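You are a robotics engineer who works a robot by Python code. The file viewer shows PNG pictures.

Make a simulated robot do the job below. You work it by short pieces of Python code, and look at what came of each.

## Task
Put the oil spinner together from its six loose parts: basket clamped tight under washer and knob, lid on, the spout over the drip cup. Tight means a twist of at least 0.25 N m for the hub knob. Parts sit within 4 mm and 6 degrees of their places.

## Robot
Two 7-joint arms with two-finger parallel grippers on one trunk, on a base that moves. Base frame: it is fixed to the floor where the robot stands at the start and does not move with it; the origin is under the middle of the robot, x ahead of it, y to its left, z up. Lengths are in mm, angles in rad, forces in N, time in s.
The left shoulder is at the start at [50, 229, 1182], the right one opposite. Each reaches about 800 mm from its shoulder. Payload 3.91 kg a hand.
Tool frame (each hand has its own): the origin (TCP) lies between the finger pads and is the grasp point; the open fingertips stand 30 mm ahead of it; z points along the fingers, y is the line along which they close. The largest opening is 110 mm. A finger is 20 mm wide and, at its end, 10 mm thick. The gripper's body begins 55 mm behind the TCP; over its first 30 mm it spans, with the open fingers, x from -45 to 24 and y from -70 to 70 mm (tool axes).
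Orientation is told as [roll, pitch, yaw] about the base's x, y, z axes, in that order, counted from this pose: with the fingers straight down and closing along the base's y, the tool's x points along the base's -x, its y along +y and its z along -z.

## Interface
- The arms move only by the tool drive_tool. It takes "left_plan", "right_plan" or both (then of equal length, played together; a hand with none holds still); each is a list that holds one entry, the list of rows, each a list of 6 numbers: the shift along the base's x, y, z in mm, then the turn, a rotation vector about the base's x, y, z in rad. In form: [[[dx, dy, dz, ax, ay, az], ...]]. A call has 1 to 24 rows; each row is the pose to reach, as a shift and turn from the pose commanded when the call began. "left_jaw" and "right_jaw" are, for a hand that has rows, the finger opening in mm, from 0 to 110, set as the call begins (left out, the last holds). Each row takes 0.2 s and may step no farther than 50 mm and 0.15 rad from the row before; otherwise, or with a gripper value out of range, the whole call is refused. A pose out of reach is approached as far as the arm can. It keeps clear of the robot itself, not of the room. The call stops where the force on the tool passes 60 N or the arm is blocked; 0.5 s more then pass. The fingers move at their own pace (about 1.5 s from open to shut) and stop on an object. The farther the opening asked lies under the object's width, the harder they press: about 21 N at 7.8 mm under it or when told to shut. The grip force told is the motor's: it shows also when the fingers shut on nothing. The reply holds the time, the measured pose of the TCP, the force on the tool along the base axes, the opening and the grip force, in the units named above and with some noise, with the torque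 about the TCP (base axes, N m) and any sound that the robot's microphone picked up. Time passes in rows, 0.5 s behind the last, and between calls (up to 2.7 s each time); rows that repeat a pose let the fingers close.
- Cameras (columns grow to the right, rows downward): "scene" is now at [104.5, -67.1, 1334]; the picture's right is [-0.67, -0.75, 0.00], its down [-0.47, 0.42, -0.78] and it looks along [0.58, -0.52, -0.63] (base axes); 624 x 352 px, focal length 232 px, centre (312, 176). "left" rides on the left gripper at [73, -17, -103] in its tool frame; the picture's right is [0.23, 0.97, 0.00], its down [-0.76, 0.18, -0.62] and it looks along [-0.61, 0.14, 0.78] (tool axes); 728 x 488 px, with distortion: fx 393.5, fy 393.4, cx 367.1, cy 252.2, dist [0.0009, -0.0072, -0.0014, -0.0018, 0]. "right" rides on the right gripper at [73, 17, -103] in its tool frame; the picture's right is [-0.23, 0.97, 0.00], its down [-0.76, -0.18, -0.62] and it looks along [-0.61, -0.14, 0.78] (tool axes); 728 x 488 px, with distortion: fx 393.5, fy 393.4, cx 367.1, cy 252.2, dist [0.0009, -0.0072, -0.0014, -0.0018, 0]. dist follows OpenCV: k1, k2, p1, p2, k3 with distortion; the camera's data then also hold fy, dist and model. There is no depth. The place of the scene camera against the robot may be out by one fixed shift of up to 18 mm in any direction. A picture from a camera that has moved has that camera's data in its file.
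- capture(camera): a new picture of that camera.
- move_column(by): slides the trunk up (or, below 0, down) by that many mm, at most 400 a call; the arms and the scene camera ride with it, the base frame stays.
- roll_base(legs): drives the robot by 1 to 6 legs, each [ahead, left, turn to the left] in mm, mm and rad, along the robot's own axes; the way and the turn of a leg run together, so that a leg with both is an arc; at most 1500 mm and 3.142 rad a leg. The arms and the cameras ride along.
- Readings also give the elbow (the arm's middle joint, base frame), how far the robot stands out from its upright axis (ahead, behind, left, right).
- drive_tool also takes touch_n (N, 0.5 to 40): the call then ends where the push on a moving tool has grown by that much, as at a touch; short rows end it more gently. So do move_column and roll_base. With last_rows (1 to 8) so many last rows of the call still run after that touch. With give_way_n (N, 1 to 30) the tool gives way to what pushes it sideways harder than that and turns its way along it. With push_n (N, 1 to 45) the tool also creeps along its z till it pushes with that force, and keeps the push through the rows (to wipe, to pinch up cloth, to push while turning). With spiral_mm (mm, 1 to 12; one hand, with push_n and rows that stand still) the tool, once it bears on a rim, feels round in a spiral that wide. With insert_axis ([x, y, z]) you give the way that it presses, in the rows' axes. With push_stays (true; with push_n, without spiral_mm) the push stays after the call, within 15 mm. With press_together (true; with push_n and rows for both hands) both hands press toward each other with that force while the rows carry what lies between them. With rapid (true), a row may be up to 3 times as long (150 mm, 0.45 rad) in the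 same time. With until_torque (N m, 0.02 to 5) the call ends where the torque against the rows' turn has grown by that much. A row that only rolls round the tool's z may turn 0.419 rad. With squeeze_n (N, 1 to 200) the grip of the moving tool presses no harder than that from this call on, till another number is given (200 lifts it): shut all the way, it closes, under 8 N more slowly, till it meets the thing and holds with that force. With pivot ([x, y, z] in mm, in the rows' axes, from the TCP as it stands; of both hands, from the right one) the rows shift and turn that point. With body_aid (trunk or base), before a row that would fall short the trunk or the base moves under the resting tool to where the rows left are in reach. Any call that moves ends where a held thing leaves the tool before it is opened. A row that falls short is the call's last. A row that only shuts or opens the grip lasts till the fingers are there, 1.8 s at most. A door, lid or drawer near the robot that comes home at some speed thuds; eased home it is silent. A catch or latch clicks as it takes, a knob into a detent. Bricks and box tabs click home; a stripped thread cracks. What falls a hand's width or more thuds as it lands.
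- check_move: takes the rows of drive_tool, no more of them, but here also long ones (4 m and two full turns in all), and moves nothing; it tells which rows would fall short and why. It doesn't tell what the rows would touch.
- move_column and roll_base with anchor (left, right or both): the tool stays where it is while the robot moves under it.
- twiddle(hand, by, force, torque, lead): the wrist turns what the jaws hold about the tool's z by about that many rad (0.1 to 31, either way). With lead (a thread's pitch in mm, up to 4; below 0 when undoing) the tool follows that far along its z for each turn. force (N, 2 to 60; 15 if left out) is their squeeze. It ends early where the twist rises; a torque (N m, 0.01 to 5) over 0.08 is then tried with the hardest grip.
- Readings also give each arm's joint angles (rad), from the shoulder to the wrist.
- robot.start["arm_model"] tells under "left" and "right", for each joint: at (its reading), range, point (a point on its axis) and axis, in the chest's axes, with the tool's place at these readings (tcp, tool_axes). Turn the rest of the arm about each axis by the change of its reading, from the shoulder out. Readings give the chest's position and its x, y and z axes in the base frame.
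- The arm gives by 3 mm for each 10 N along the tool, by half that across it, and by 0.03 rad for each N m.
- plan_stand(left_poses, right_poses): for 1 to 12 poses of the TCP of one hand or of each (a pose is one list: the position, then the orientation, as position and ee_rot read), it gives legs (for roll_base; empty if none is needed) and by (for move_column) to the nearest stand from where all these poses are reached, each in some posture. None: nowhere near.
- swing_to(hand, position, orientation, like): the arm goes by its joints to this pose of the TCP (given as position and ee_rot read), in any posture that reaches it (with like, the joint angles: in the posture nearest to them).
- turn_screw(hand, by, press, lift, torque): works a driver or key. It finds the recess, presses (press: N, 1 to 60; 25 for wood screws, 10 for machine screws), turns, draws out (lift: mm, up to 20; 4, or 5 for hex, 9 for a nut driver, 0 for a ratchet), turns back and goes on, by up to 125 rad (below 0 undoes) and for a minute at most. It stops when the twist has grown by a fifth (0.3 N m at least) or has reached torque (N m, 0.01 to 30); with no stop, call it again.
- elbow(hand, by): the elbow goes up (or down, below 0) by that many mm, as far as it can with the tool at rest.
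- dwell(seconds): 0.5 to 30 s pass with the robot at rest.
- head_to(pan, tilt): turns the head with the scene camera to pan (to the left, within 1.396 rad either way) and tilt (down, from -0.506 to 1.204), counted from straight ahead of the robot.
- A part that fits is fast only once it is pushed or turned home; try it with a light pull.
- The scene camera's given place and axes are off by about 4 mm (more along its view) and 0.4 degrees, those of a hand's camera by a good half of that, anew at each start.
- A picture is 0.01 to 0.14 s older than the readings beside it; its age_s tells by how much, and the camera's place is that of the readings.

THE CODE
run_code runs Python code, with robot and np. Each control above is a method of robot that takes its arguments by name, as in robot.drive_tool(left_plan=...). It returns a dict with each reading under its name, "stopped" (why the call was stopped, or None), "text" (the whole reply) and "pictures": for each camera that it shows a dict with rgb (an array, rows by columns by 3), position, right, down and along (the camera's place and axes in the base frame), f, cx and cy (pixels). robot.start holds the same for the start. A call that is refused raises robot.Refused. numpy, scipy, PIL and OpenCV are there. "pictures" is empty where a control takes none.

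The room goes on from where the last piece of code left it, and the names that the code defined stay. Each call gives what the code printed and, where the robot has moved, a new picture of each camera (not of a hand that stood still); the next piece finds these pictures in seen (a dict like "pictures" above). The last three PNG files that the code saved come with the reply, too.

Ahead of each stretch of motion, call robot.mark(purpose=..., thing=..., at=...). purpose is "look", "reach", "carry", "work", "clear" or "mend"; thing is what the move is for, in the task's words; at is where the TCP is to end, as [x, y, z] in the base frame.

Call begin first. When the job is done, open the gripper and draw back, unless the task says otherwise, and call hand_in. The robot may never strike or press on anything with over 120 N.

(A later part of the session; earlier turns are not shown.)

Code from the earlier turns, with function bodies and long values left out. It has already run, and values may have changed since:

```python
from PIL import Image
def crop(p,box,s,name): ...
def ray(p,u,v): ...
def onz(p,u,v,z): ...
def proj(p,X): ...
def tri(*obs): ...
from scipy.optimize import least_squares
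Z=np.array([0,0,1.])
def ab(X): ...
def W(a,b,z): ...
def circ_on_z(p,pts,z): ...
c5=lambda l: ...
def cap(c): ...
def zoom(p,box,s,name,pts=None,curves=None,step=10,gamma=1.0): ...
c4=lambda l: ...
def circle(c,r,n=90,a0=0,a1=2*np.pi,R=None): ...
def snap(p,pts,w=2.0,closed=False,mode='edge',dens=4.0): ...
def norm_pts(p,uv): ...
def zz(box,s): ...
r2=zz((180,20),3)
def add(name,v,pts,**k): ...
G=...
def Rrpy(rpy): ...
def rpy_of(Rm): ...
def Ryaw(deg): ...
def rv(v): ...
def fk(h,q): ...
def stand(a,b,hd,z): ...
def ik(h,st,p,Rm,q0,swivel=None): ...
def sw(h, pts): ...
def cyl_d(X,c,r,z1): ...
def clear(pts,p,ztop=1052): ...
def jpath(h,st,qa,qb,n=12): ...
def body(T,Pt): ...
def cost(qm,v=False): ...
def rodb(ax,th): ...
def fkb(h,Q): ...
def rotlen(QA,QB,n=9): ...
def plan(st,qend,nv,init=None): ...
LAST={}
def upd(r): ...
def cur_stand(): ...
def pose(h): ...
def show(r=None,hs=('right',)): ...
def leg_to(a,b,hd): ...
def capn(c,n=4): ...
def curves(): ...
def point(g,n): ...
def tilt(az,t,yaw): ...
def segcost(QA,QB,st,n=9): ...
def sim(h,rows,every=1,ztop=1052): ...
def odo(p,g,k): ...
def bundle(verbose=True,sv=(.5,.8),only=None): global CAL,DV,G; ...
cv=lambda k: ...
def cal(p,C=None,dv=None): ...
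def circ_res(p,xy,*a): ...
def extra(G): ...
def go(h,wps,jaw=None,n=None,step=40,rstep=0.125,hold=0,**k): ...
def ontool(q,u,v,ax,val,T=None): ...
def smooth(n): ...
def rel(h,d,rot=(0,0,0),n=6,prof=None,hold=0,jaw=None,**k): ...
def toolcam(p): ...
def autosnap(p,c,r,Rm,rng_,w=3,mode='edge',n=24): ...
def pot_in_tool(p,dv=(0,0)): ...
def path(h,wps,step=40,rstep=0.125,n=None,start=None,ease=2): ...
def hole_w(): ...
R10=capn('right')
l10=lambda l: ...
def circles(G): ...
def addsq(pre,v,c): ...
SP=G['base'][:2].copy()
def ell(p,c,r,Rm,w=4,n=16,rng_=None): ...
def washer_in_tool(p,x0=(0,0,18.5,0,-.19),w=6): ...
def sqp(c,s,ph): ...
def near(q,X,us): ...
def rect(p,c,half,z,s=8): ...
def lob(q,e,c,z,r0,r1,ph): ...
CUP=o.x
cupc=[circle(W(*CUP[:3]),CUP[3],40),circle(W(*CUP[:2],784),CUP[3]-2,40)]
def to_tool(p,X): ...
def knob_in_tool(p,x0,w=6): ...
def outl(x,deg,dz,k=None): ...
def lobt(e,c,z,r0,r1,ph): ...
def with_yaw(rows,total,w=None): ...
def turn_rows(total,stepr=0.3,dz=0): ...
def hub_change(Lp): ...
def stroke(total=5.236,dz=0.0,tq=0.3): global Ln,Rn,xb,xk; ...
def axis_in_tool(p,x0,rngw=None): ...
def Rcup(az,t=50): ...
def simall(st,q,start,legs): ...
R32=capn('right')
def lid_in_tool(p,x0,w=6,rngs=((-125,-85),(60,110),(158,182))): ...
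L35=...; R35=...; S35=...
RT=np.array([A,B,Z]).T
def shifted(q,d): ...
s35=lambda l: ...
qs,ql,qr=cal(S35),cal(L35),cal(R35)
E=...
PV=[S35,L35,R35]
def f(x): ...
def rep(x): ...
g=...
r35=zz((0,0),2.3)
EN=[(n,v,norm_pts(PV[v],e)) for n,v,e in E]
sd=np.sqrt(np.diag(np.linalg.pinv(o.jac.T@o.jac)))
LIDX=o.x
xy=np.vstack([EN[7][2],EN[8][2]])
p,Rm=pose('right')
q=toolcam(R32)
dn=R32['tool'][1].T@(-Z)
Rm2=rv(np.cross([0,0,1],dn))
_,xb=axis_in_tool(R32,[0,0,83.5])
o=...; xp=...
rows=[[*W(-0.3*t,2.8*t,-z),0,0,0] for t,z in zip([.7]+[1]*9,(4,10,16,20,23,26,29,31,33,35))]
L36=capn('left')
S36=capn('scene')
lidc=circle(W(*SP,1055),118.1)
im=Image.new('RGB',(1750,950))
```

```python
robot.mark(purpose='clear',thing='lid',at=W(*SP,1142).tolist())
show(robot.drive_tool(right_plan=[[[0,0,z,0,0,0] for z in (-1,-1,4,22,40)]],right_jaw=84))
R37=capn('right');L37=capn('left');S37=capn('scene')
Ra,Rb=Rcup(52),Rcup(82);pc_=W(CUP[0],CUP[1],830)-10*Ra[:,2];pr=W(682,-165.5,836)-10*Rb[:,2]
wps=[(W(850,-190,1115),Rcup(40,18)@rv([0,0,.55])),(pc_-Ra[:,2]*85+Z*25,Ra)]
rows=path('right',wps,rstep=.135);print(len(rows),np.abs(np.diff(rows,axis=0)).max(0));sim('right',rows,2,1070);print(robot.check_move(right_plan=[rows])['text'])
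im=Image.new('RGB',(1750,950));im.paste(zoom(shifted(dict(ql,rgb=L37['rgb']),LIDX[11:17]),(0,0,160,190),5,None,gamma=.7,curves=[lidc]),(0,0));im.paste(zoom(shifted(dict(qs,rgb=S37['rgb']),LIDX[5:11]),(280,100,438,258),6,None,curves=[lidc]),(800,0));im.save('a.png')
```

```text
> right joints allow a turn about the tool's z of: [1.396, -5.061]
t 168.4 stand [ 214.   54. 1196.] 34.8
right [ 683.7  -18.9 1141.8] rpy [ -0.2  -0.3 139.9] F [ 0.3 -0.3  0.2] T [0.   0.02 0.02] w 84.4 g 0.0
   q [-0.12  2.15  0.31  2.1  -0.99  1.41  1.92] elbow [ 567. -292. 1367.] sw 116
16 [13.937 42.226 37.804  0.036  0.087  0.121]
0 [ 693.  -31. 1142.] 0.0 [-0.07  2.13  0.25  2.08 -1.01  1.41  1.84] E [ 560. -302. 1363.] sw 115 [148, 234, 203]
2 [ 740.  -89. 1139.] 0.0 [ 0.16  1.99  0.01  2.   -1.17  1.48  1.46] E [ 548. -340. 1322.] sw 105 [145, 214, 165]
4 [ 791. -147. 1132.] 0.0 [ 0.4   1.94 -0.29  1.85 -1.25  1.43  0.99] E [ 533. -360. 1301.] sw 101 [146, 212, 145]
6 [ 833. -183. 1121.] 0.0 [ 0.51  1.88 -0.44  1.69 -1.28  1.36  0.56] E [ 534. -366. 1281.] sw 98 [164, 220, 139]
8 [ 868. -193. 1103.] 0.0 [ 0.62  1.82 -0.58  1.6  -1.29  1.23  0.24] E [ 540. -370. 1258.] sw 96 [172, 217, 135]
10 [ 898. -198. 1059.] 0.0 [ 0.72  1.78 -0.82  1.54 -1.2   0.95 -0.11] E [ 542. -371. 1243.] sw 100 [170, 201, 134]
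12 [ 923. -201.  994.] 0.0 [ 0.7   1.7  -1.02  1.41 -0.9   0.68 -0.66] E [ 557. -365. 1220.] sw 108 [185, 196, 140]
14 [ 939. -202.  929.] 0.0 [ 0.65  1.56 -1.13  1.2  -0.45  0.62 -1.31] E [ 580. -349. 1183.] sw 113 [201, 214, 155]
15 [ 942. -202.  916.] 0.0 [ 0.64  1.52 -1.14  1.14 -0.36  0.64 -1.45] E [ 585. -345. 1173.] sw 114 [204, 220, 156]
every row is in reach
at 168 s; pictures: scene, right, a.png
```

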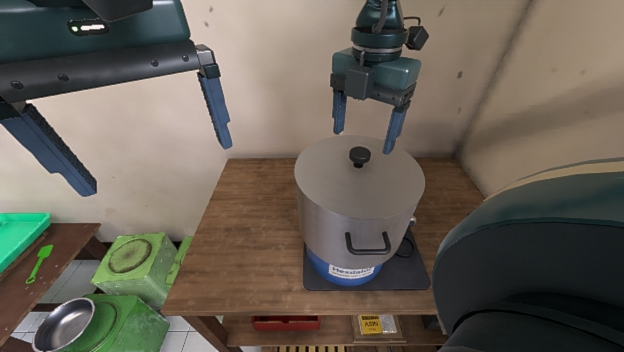

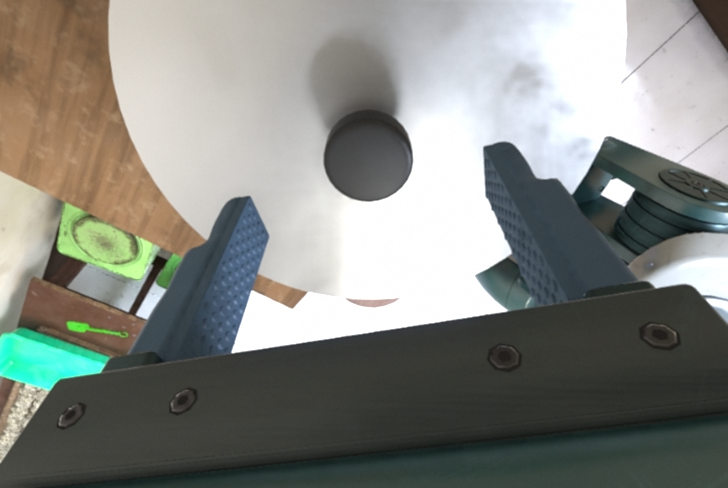

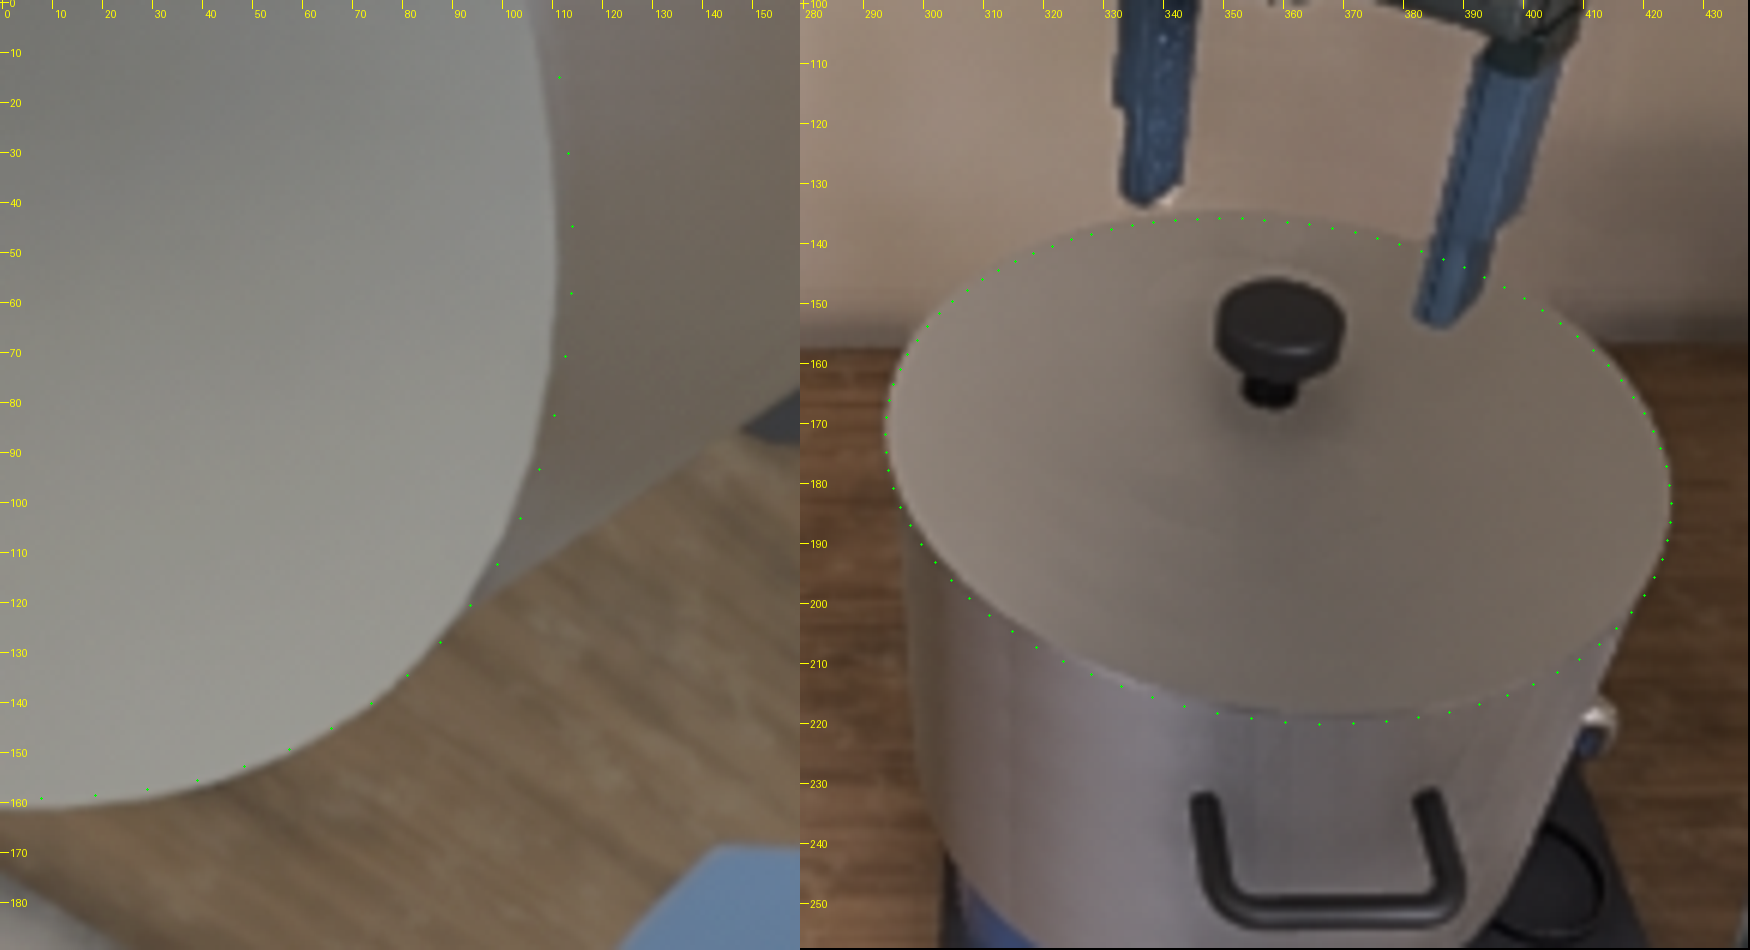

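```python
qs2=shifted(dict(qs,rgb=S37['rgb']),LIDX[5:11]);ql2=shifted(dict(ql,rgb=L37['rgb']),LIDX[11:17]);c=W(683.5,-17.5,1056.5)
sets=[(qs2,ell(qs2,c,118.1,RT,w=1.3,rng_=(5,120)),0),(qs2,ell(qs2,c,118.1,RT,w=1.3,rng_=(-125,-65)),0),(ql2,ell(ql2,c,118.1,RT,w=2.5,rng_=(25,80)),0),(ql2,ell(ql2,c,118.1,RT,w=2.5,rng_=(90,135)),0)]
kn_=snap(S37,s35([(1217,320),(1235,290),(1275,278),(1320,290),(1344,322)]),w=1.2,dens=2)
def fl(x):
    Rl=rv(W(x[3],x[4],0))@RT
    return np.concatenate([circ_res(q_,norm_pts(S37 if q_['cam']=='scene' else L37,e),W(*x[:3]),118.1,Rl) for q_,e,_ in sets]+[circ_res(qs2,norm_pts(S37,kn_),W(*x[:3])+Rl[:,2]*35,18.9,Rl)*.5])
o=least_squares(fl,[*ab(c),0,0],loss='cauchy',f_scale=.4,x_scale='jac');print('lid',o.x[:3],np.degrees(o.x[3:]),np.median(np.abs(o.fun)),[len(s[1]) for s in sets])
robot.mark(purpose='reach',thing='drip cup',at=pc_.tolist())
show(robot.drive_tool(right_plan=[rows]))
R38=capn('right');zoom(cal(R38),(220,0,520,280),4,'a.png',curves=cupc,step=20)
```

```text
lid [ 683.61   -18.021 1057.097] [ 0.045 -0.246] 0.12620787111987503 [20, 12, 34, 34]
  > right joints allow a turn about the tool's z of: [4.363, -1.571]
t 172.3 stand [ 214.   54. 1196.] 34.8
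right [ 942.3 -199.1  918.3] rpy [   0.4   50.3 -127.7] F [ 0.3  0.  -0.1] T [-0.02 -0.03  0.  ] w 84.4 g 0.0
   q [ 0.74  1.52 -1.26  1.15 -0.34  0.63 -1.46] elbow [ 586. -343. 1175.] sw 115
at 172 s; pictures: scene, right, a.png
```

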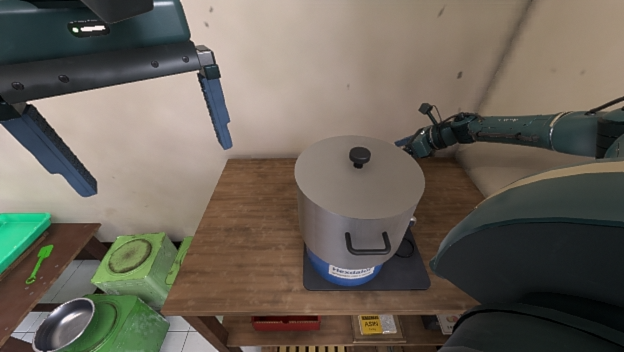

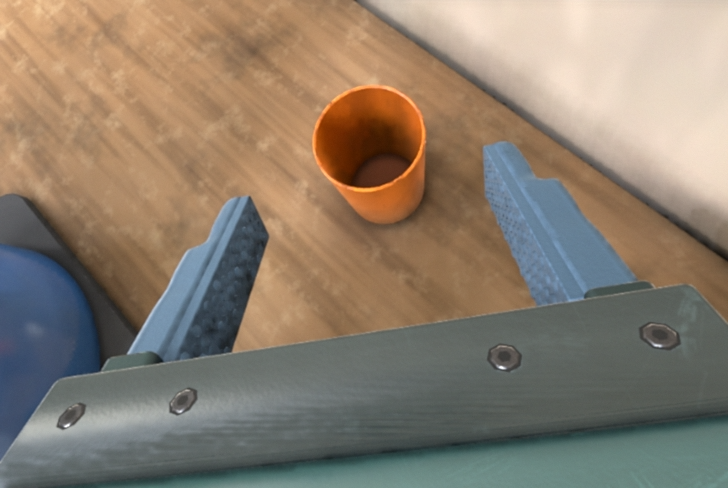

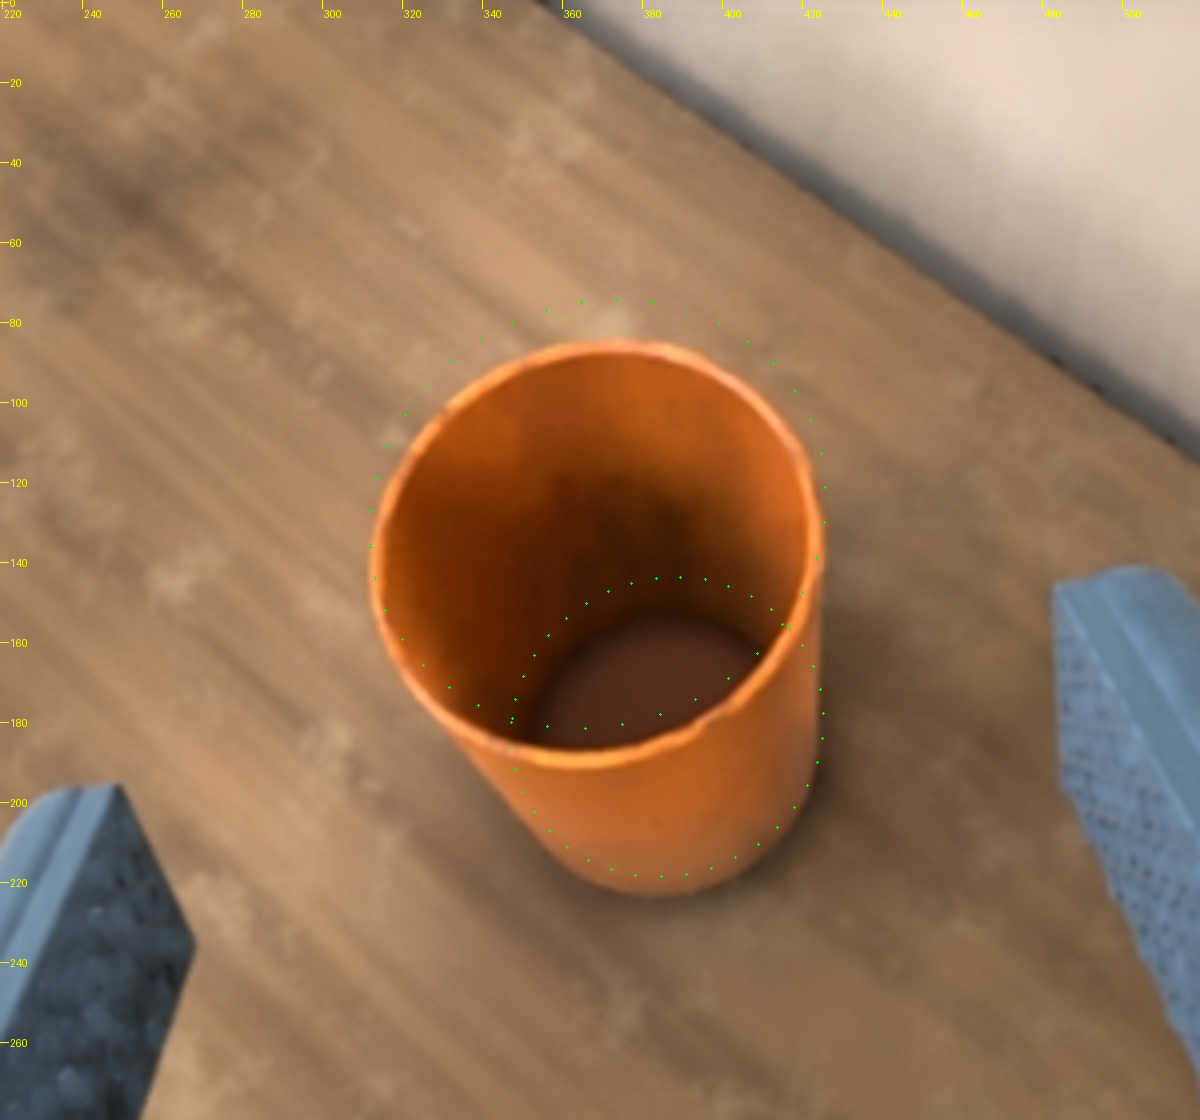

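```python
r38=zz((220,0),4)
def level_R(p):
    Rm=p['tool'][1];return Rm.T@RT
def cup_fit(p,e,x0,eb=None):
    q=toolcam(p);Rl=level_R(p)
    o=least_squares(lambda x:circ_res(q,norm_pts(p,e),x,CUPR,Rl),x0,loss='cauchy',f_scale=.5);print('cup rim in tool',o.x.round(2),np.median(np.abs(o.fun)).round(2),'world',ab(p['tool'][0]+p['tool'][1]@o.x).round(1));return o.x
CUPR=29.0
e38=snap(R38,r38([(369,580),(388,480),(450,397),(530,352),(620,340),(715,362),(790,425),(823,530),(800,640),(745,703),(665,750),(575,768),(470,740),(400,675)]),closed=True,w=1.3)
xc=cup_fit(R38,e38,[0,0,90]);p,Rm=pose('right');Rl=level_R(R38)
eb=snap(R38,r38([(555,848),(600,884),(660,896),(730,880),(785,835),(812,785)]),w=2)
o=least_squares(lambda y:circ_res(toolcam(R38),norm_pts(R38,eb),xc-Rl[:,2]*y[0],y[1],Rl),[75,26.5],loss='soft_l1');print('height, foot radius',o.x)
cw=p+Rm@xc;tg=cw-Z*30-Rm[:,2]*8;print(ab(tg))
robot.mark(purpose='reach',thing='drip cup',at=tg.tolist())
rows=path('right',[(tg-Rm[:,2]*45,None),(tg,None)],step=30);ck=robot.check_move(right_plan=[rows])['text'];print(ck)
if ck.startswith('every'):
    show(robot.drive_tool(right_plan=[rows]));R39=capn('right')
    if LAST['stopped'] is None:
        show(robot.drive_tool(right_plan=[[[0]*6]*3],right_jaw=0,squeeze_n=14));R40=capn('right')
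        x0=xc-Rm.T@(tg-p);q=toolcam(R40)
        zoom(q,(220,30,520,310),4,'a.png',curves=[circle(x0,29,R=Rm.T)],step=20)
```

```text
cup rim in tool [-4.15 -0.8  90.13] 0.2 world [ 982.9 -146.2  857.5]
height, foot radius [71.369 26.206]
[ 979.073 -151.038  832.652]
every row is in reach
  > right joints allow a turn about the tool's z of: [4.887, -1.571]
t 174.0 stand [ 214.   54. 1196.] 34.8
right [ 977.9 -151.2  831.2] rpy [   0.3   50.1 -127.8] F [0.1 0.  0.2] T [-0.02  0.01  0.  ] w 84.4 g 0.0
   q [ 0.76  1.17 -1.26  0.76 -0.35  0.66 -1.56] elbow [ 628. -279. 1101.] sw 109
  > right joints allow a turn about the tool's z of: [4.887, -1.571]
t 175.9 stand [ 214.   54. 1196.] 34.8
right [ 978.  -151.5  831. ] rpy [   0.3   50.1 -127.8] F [ 1.  -0.3  0. ] T [-0.03 -0.03 -0.01] w 55.5 g 12.4
   q [ 0.76  1.17 -1.25  0.76 -0.35  0.66 -1.56] elbow [ 628. -279. 1101.] sw 109
at 176 s; pictures: scene, right, a.png
```

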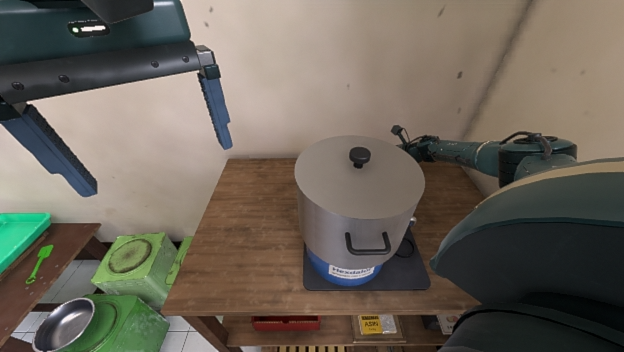

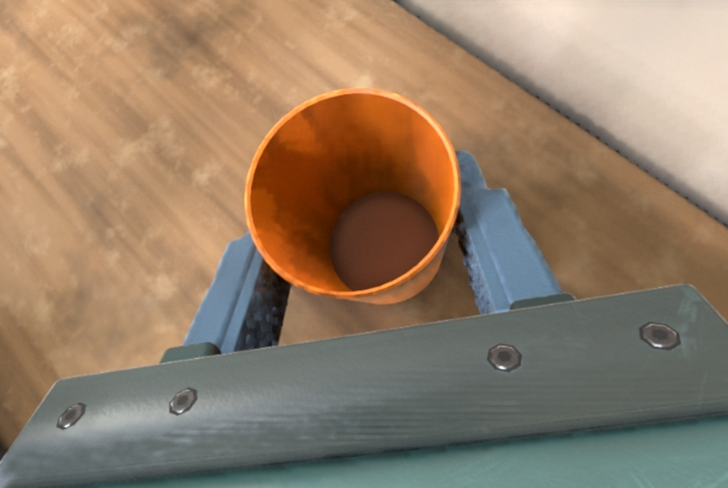

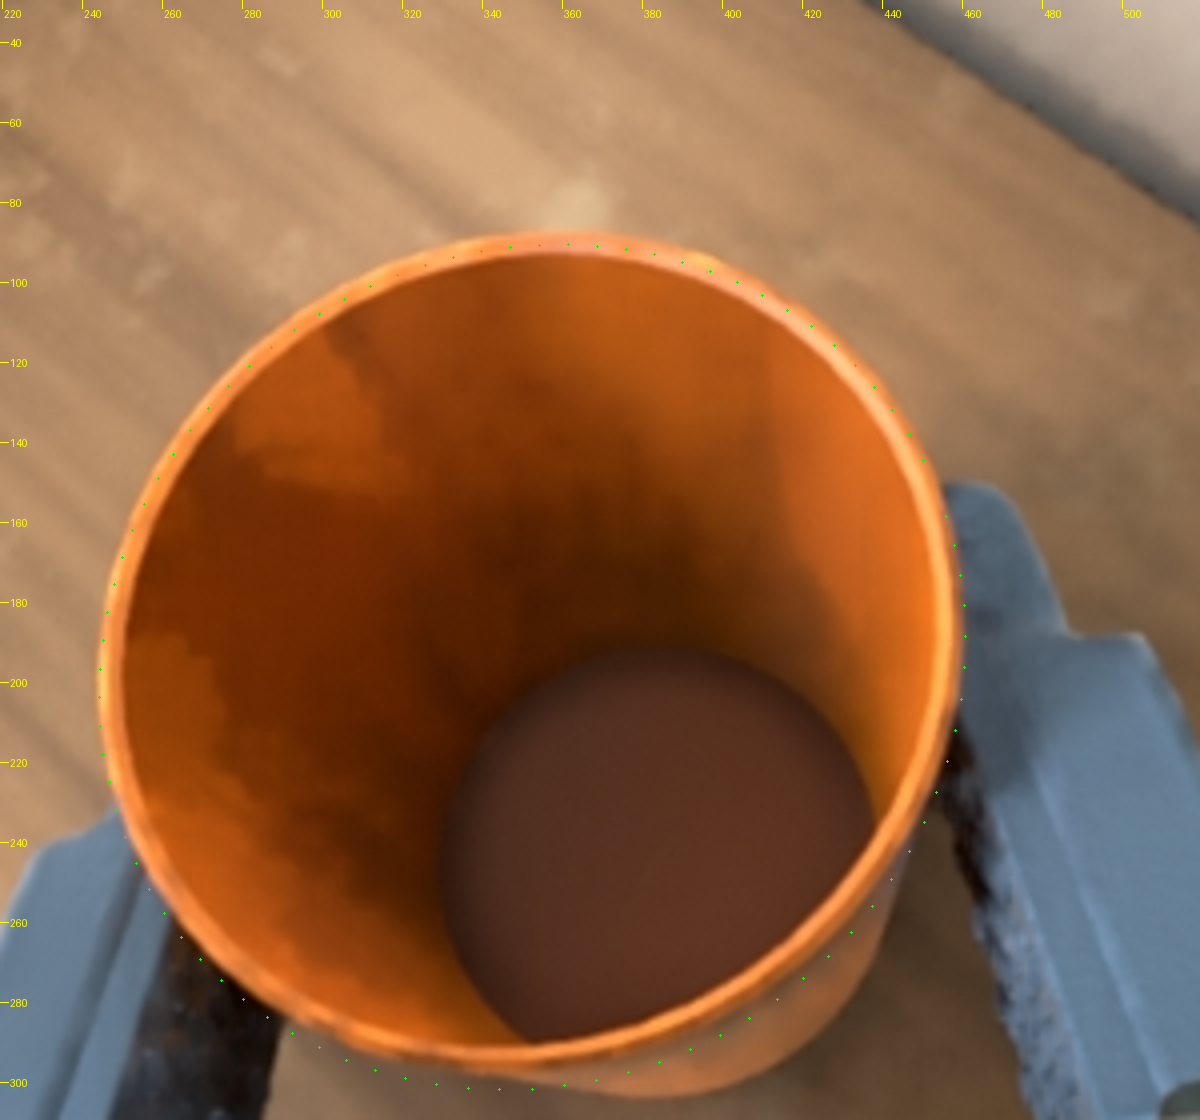

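```python
r40=zz((220,30),4)
seed40=r40([(97,680),(130,520),(230,370),(380,268),(560,230),(740,268),(870,365),(945,500),(960,660),(905,840),(790,970),(640,1052),(480,1070),(310,1025),(180,925),(115,800)])
xc=cup_fit(R40,snap(R40,seed40,closed=True,w=1.6),x0);p,Rm=pose('right')
Rb=rv([0,0,np.radians(30)])@Rm;zc=(p+Rm@xc)[2];RC=G['ringc'][:2]
pre=W(RC[0]-4,RC[1]-66,zc+19)-Rb@xc;fin_=W(*RC,zc+6)-Rb@xc
rows=path('right',[(p+W(-35,-30,28),rv([0,0,.06])@Rm),(W(830,-235,p[2]+30),rv([0,0,.28])@Rm),(pre,Rb)],step=34)
sim('right',rows,2,1070);ck=robot.check_move(right_plan=[rows+[[*(fin_-p),*rows[-1][3:]]]])['text'];print(ck)
if ck.startswith('every'):
    robot.mark(purpose='carry',thing='drip cup',at=fin_.tolist())
    show(robot.drive_tool(right_plan=[rows]));R41=capn('right');S41=capn('scene')
    xc=cup_fit(R41,snap(R41,seed40,closed=True,w=1.6),xc)
    zoom(cal(R41),(200,0,560,320),4,'a.png',curves=[circle(W(*G['ringc']),32,40),circle(W(682,-165.5,888),6,16)],step=20,gamma=.7)
```

```text
cup rim in tool [ 23.78   0.17 -10.43] 0.15 world [ 982.6 -145.9  855.9]
0 [ 972. -158.  839.] 0.0 [ 0.72  1.21 -1.21  0.81 -0.38  0.67 -1.55] E [ 620. -287. 1106.] sw 108 [152, 230, 209]
2 [ 933. -188.  859.] 0.0 [ 0.55  1.38 -1.11  1.   -0.28  0.69 -1.64] E [ 596. -326. 1136.] sw 115 [187, 233, 171]
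4 [ 874. -223.  861.] 0.0 [ 0.4   1.54 -1.19  1.14  0.04  0.78 -1.95] E [ 576. -349. 1174.] sw 130 [190, 256, 142]
6 [ 810. -236.  861.] 0.0 [ 0.32  1.67 -1.31  1.31  0.25  0.83 -2.23] E [ 563. -360. 1210.] sw 143 [178, 272, 129]
8 [ 745. -238.  857.] 0.0 [ 0.3   1.77 -1.45  1.48  0.38  0.86 -2.47] E [ 553. -364. 1236.] sw 152 [166, 293, 125]
10 [ 688. -239.  851.] 0.0 [ 0.28  1.81 -1.55  1.61  0.43  0.88 -2.67] E [ 548. -365. 1249.] sw 160 [163, 318, 122]
11 [ 677. -239.  850.] 0.0 [ 0.28  1.82 -1.57  1.63  0.44  0.88 -2.71] E [ 547. -365. 1251.] sw 162 [164, 324, 122]
every row is in reach
  > right joints allow a turn about the tool's z of: [6.109, -0.349]
t 179.0 stand [ 214.   54. 1196.] 34.8
right [ 674.9 -238.9  851.5] rpy [  0.6  50.3 -97.5] F [-0.1 -0.  -0.1] T [-0.01 -0.03  0.02] w 55.5 g 12.5
   q [ 0.38  1.83 -1.65  1.64  0.4   0.87 -2.68] elbow [ 542. -371. 1253.] sw 160
cup rim in tool [ 23.74   0.19 -10.37] 0.11 world [ 675.9 -231.8  876.4]
at 179 s; pictures: scene, right, a.png
```

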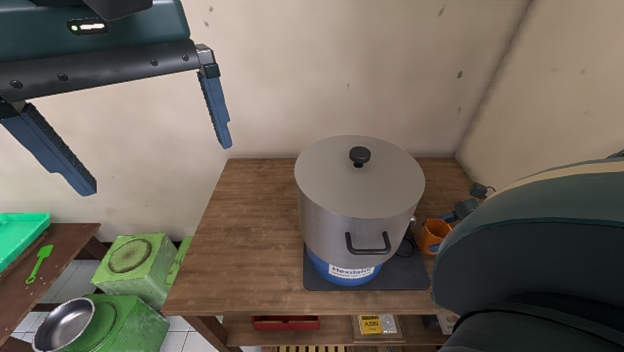

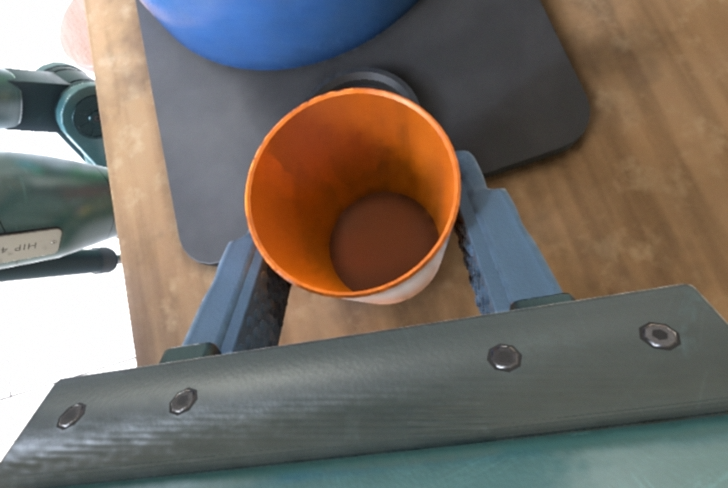

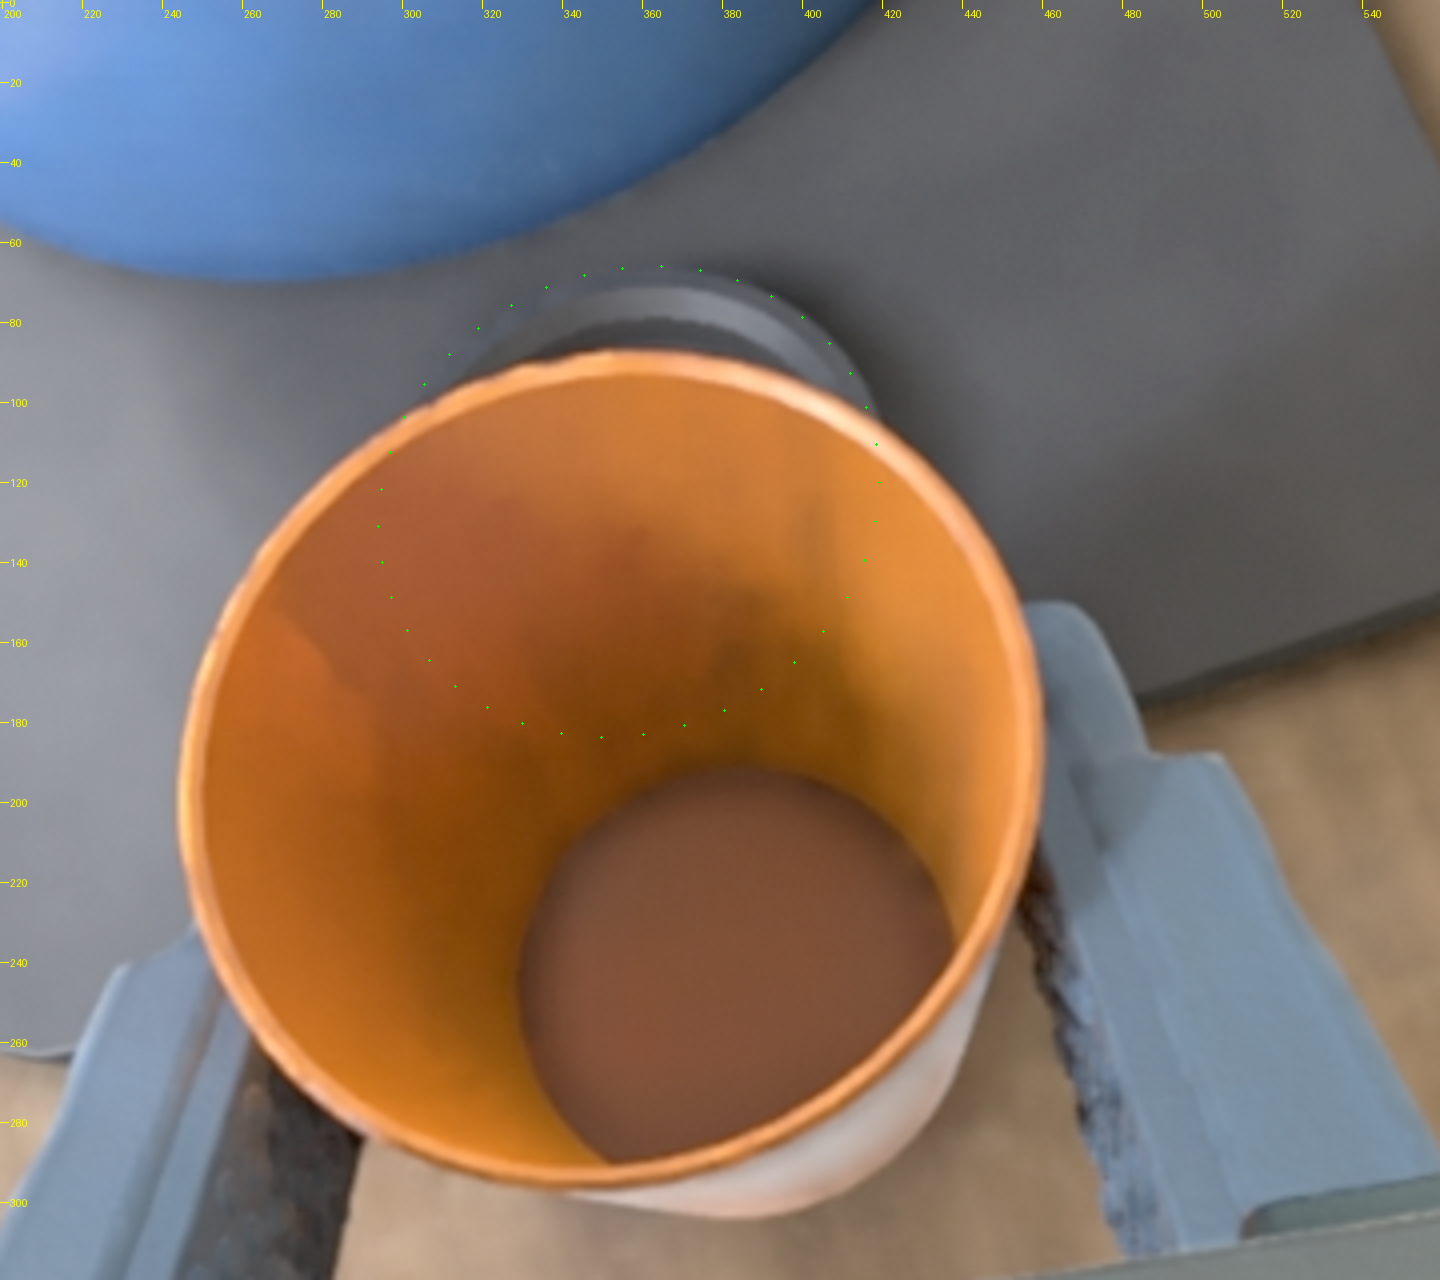

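```python
r10z=zz((340,0),8);q10=cv('R10')
ei=snap(R10,r10z([(300,110),(255,220),(243,340),(275,470),(350,565)]),w=1.5,dens=3);eo=snap(R10,r10z([(290,60),(240,160),(212,280),(212,380)]),w=1.5,dens=3);ei2=snap(R10,r10z([(400,597),(500,618),(610,592),(710,510),(775,380),(785,240),(745,115)]),w=1.5,dens=3)
o=least_squares(lambda x:np.r_[circ_res(q10,norm_pts(R10,np.vstack([ei,ei2])),W(x[0],x[1],795.3),x[2]),circ_res(q10,norm_pts(R10,eo),W(x[0],x[1],795.3),x[3])],[682,-165,29,32],loss='soft_l1');print('ring',o.x);ri,ro=o.x[2:]
r41=zz((200,0),4);p,Rm=pose('right');t=toolcam(R41);qw=dict(t);qw['position']=p+Rm@t['position']
for k in('right','down','along'): qw[k]=Rm@t[k]
eT=snap(R41,r41([(500,345),(560,308),(650,287),(730,298),(800,338),(840,380)]),w=1.8,dens=3)
eB=snap(R41,r41([(560,345),(610,324),(670,317),(730,330),(780,358)]),w=1.8,dens=3)
eH=snap(R41,[(143,8),(170,36),(205,57),(250,69),(295,68),(340,55),(380,33),(412,5)],w=3)
for z in (793,795.3,798):
    o=least_squares(lambda x:np.r_[circ_res(qw,norm_pts(R41,eT),W(x[0],x[1],z),ri),circ_res(qw,norm_pts(R41,eB),W(x[0],x[1],z-x[2]),ri)],[682,-167,7],loss='soft_l1');print(z,o.x,o.fun.std().round(2))
o=least_squares(lambda x:circ_res(qw,norm_pts(R41,eH),W(*x),98.8),[682,-18,789],loss='soft_l1');print('housing foot',o.x,o.fun.std().round(2))
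for z in (787,790): print('mat',[ab(onz(qw,u,v,z)).round(1) for u,v in [(146,60),(170,200),(550,18),(583,87),(500,160),(560,141)]])
print('mat R2',[ab(onz(cv('R2'),*u,789)).round(1) for u in r2([(1000,250),(1300,310),(760,683),(880,697),(725,350),(672,560)])])
print('cup',ab(p+Rm@xc),'foot',ab(p+Rm@(xc-level_R(R40)[:,2]*72)))
```

```text
ring [ 681.548 -165.769   29.497   32.475]
793 [ 680.57  -165.44     6.561] 0.43
795.3 [ 680.43  -167.178    6.441] 0.42
798 [ 680.263 -169.216    6.301] 0.43
housing foot [680.41  -24.12  791.981] 0.92
mat [array([571.7, -74.5, 787. ]), array([ 570.8, -167.1,  787. ]), array([ 789.7, -142.6,  787. ]), array([ 789.7, -184.2,  787. ]), array([ 740.9, -205.9,  787. ]), array([ 769.8, -206.5,  787. ])]
mat [array([573.5, -77.7, 790. ]), array([ 572.6, -168.8,  790. ]), array([ 788.1, -144.7,  790. ]), array([ 788. , -185.6,  790. ]), array([ 740., -207.,  790.]), array([ 768.4, -207.6,  790. ])]
mat R2 [array([ 574. , -115.4,  789. ]), array([574.8,  11.8, 789. ]), array([ 793.2, -147.5,  789. ]), array([791.3, -85.9, 789. ]), array([ 631.1, -209. ,  789. ]), array([ 731.5, -207. ,  789. ])]
cup [ 675.872 -231.785  876.392] foot [ 676.129 -231.601  804.392]
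at 179 s; pictures: none, as the robot has not moved
```

```python
rows=[[*W(4.4*t,64.8*t,-z),0,0,0] for t,z in [(.3,1),(.7,2),(.95,3),(1,4.5),(1,7),(1,10),(1,13),(1,15.5),(1,17.5),(1,19.5),(1,21)]]
show(robot.drive_tool(right_plan=[rows],touch_n=4))
R42=capn('right');S42=capn('scene');xc2=cup_fit(R42,snap(R42,seed40,closed=True,w=1.6),xc)
im=Image.new('RGB',(1750,960));im.paste(zoom(R42,(200,0,560,320),3,None,gamma=.8,step=20),(0,0));im.paste(zoom(S42,(385,190,450,286),10,None,gamma=.7),(1090,0));im.save('a.png')
```

```text
> right joints allow a turn about the tool's z of: [6.109, -1.396]
  > stopped in row 8 (right hand): the force on the tool changed by as much as was asked; the commanded pose now lies on the row's line, as far along as the tool got
STOPPED stopped in row 8 (right hand): the force on the tool changed by as much as was asked; the commanded pose now lies on the row's line, as far along as the tool got
t 183.0 stand [ 214.   54. 1196.] 34.8
right [ 681.5 -174.8  841.9] rpy [  0.6  50.3 -97.5] F [ 0.3 -0.3  0. ] T [ 0.03  0.01 -0.01] w 55.5 g 12.1
   q [ 0.4   1.78 -1.56  1.77  0.38  0.66 -2.64] elbow [ 548. -368. 1237.] sw 151
cup rim in tool [23.63  0.03 -9.89] 0.53 world [ 682.4 -167.4  866.4]
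at 183 s; pictures: scene, right, a.png
```

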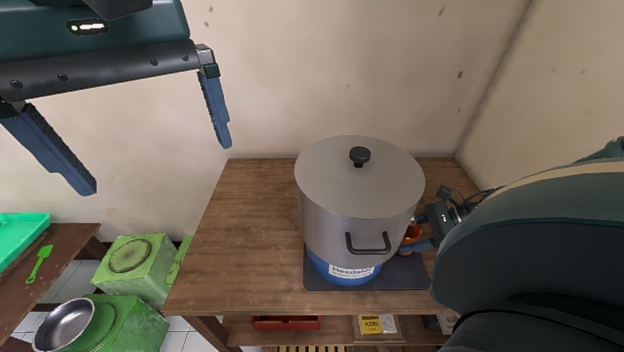

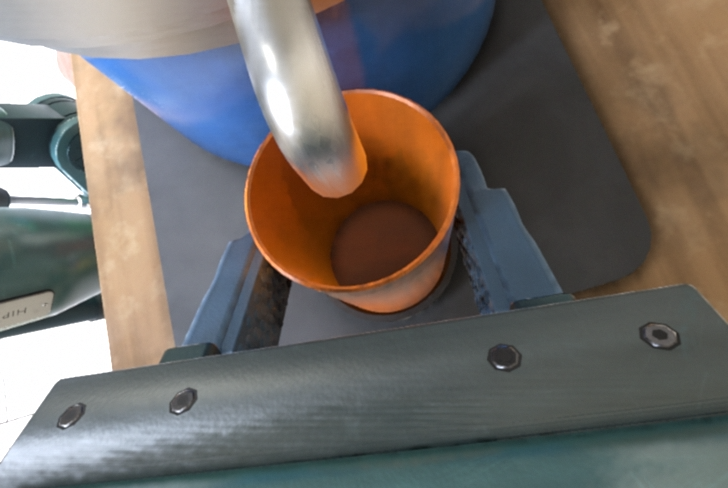

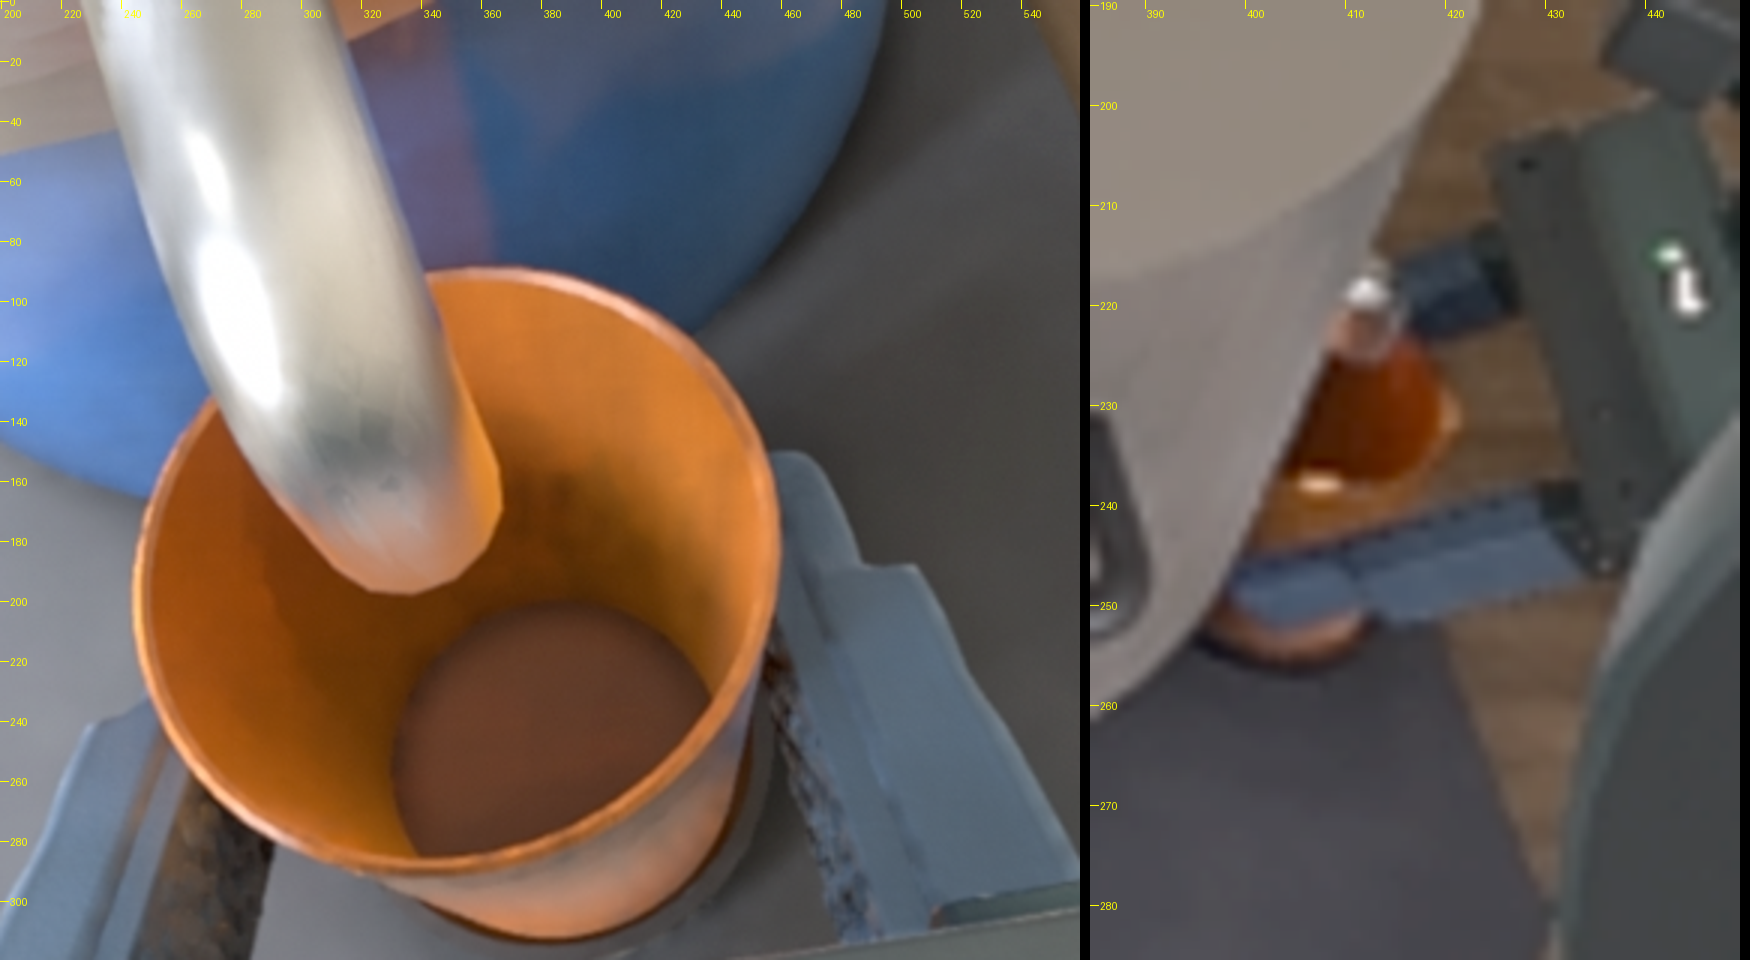

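```python
p,Rm=pose('right');t=toolcam(R42);qw=dict(t);qw['position']=p+Rm@t['position']
for k in('right','down','along'): qw[k]=Rm@t[k]
r42=zz((200,0),3)
eR=snap(R42,r42([(440,270),(520,267),(620,292),(710,360),(765,450),(781,540),(762,645),(715,735),(630,812),(520,862),(420,876),(300,850),(200,780),(145,680),(133,590),(150,505),(200,415)]),w=1.6)
eF=snap(R42,r42([(415,848),(392,780),(405,700),(460,632),(555,601),(650,625),(708,690)]),w=2)
eF0=snap(R40,r40([(520,1025),(455,940),(442,850),(480,740),(560,670),(665,645),(770,680),(850,760)]),w=2)
eo=snap(R42,r42([(470,920),(520,937),(580,936),(645,908),(700,858),(735,800)]),w=2)
Rl=level_R(R40);o=least_squares(lambda y:circ_res(t,norm_pts(R40,eF0),xc-Rl[:,2]*y[0],y[1],Rl),[68,25],loss='soft_l1');hF,rF=o.x;print('floor',o.x,o.fun.std())
def fc(x):
    Rc=rv(W(x[3],x[4],0))@RT;c=W(*x[:3])
    return np.r_[circ_res(qw,norm_pts(R42,eR),c,29,Rc),circ_res(qw,norm_pts(R42,eF),c-Rc[:,2]*hF,rF,Rc),circ_res(qw,norm_pts(R42,eo),c-Rc[:,2]*71.4,26.2,Rc)]
o=least_squares(fc,[682,-167,866,0,0],loss='soft_l1',x_scale='jac');Rc=rv(W(o.x[3],o.x[4],0))@RT;foot=W(*o.x[:3])-Rc[:,2]*72;print('cup',o.x[:3],np.degrees(o.x[3:]),'foot',ab(foot),o.fun.std())
eH=np.vstack([snap(R42,r42([(700,330),(780,255),(845,150),(883,20)]),w=3),snap(R42,[(165,121),(195,145),(225,159),(247,165)],w=3)])
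o2=least_squares(lambda x:circ_res(qw,norm_pts(R42,eH),W(x[0],x[1],789),98.8),[682,-18],loss='soft_l1');print('housing',o2.x,o2.fun.std())
zoom(qw,(310,200,480,335),9,'a.png',gamma=.55,curves=[circle(W(681,-166.8,794.7),29.5,60),circle(W(681,-166.8,794.7),32.5,60)])
```

```text
floor [73.099 24.644] 0.42124480135575976
cup [ 682.671 -166.646  866.963] [-3.652  0.448] foot [ 682.108 -171.232  795.111] 0.40298204087830025
housing [681.498 -22.472] 1.1374193077194765
at 183 s; pictures: a.png
```

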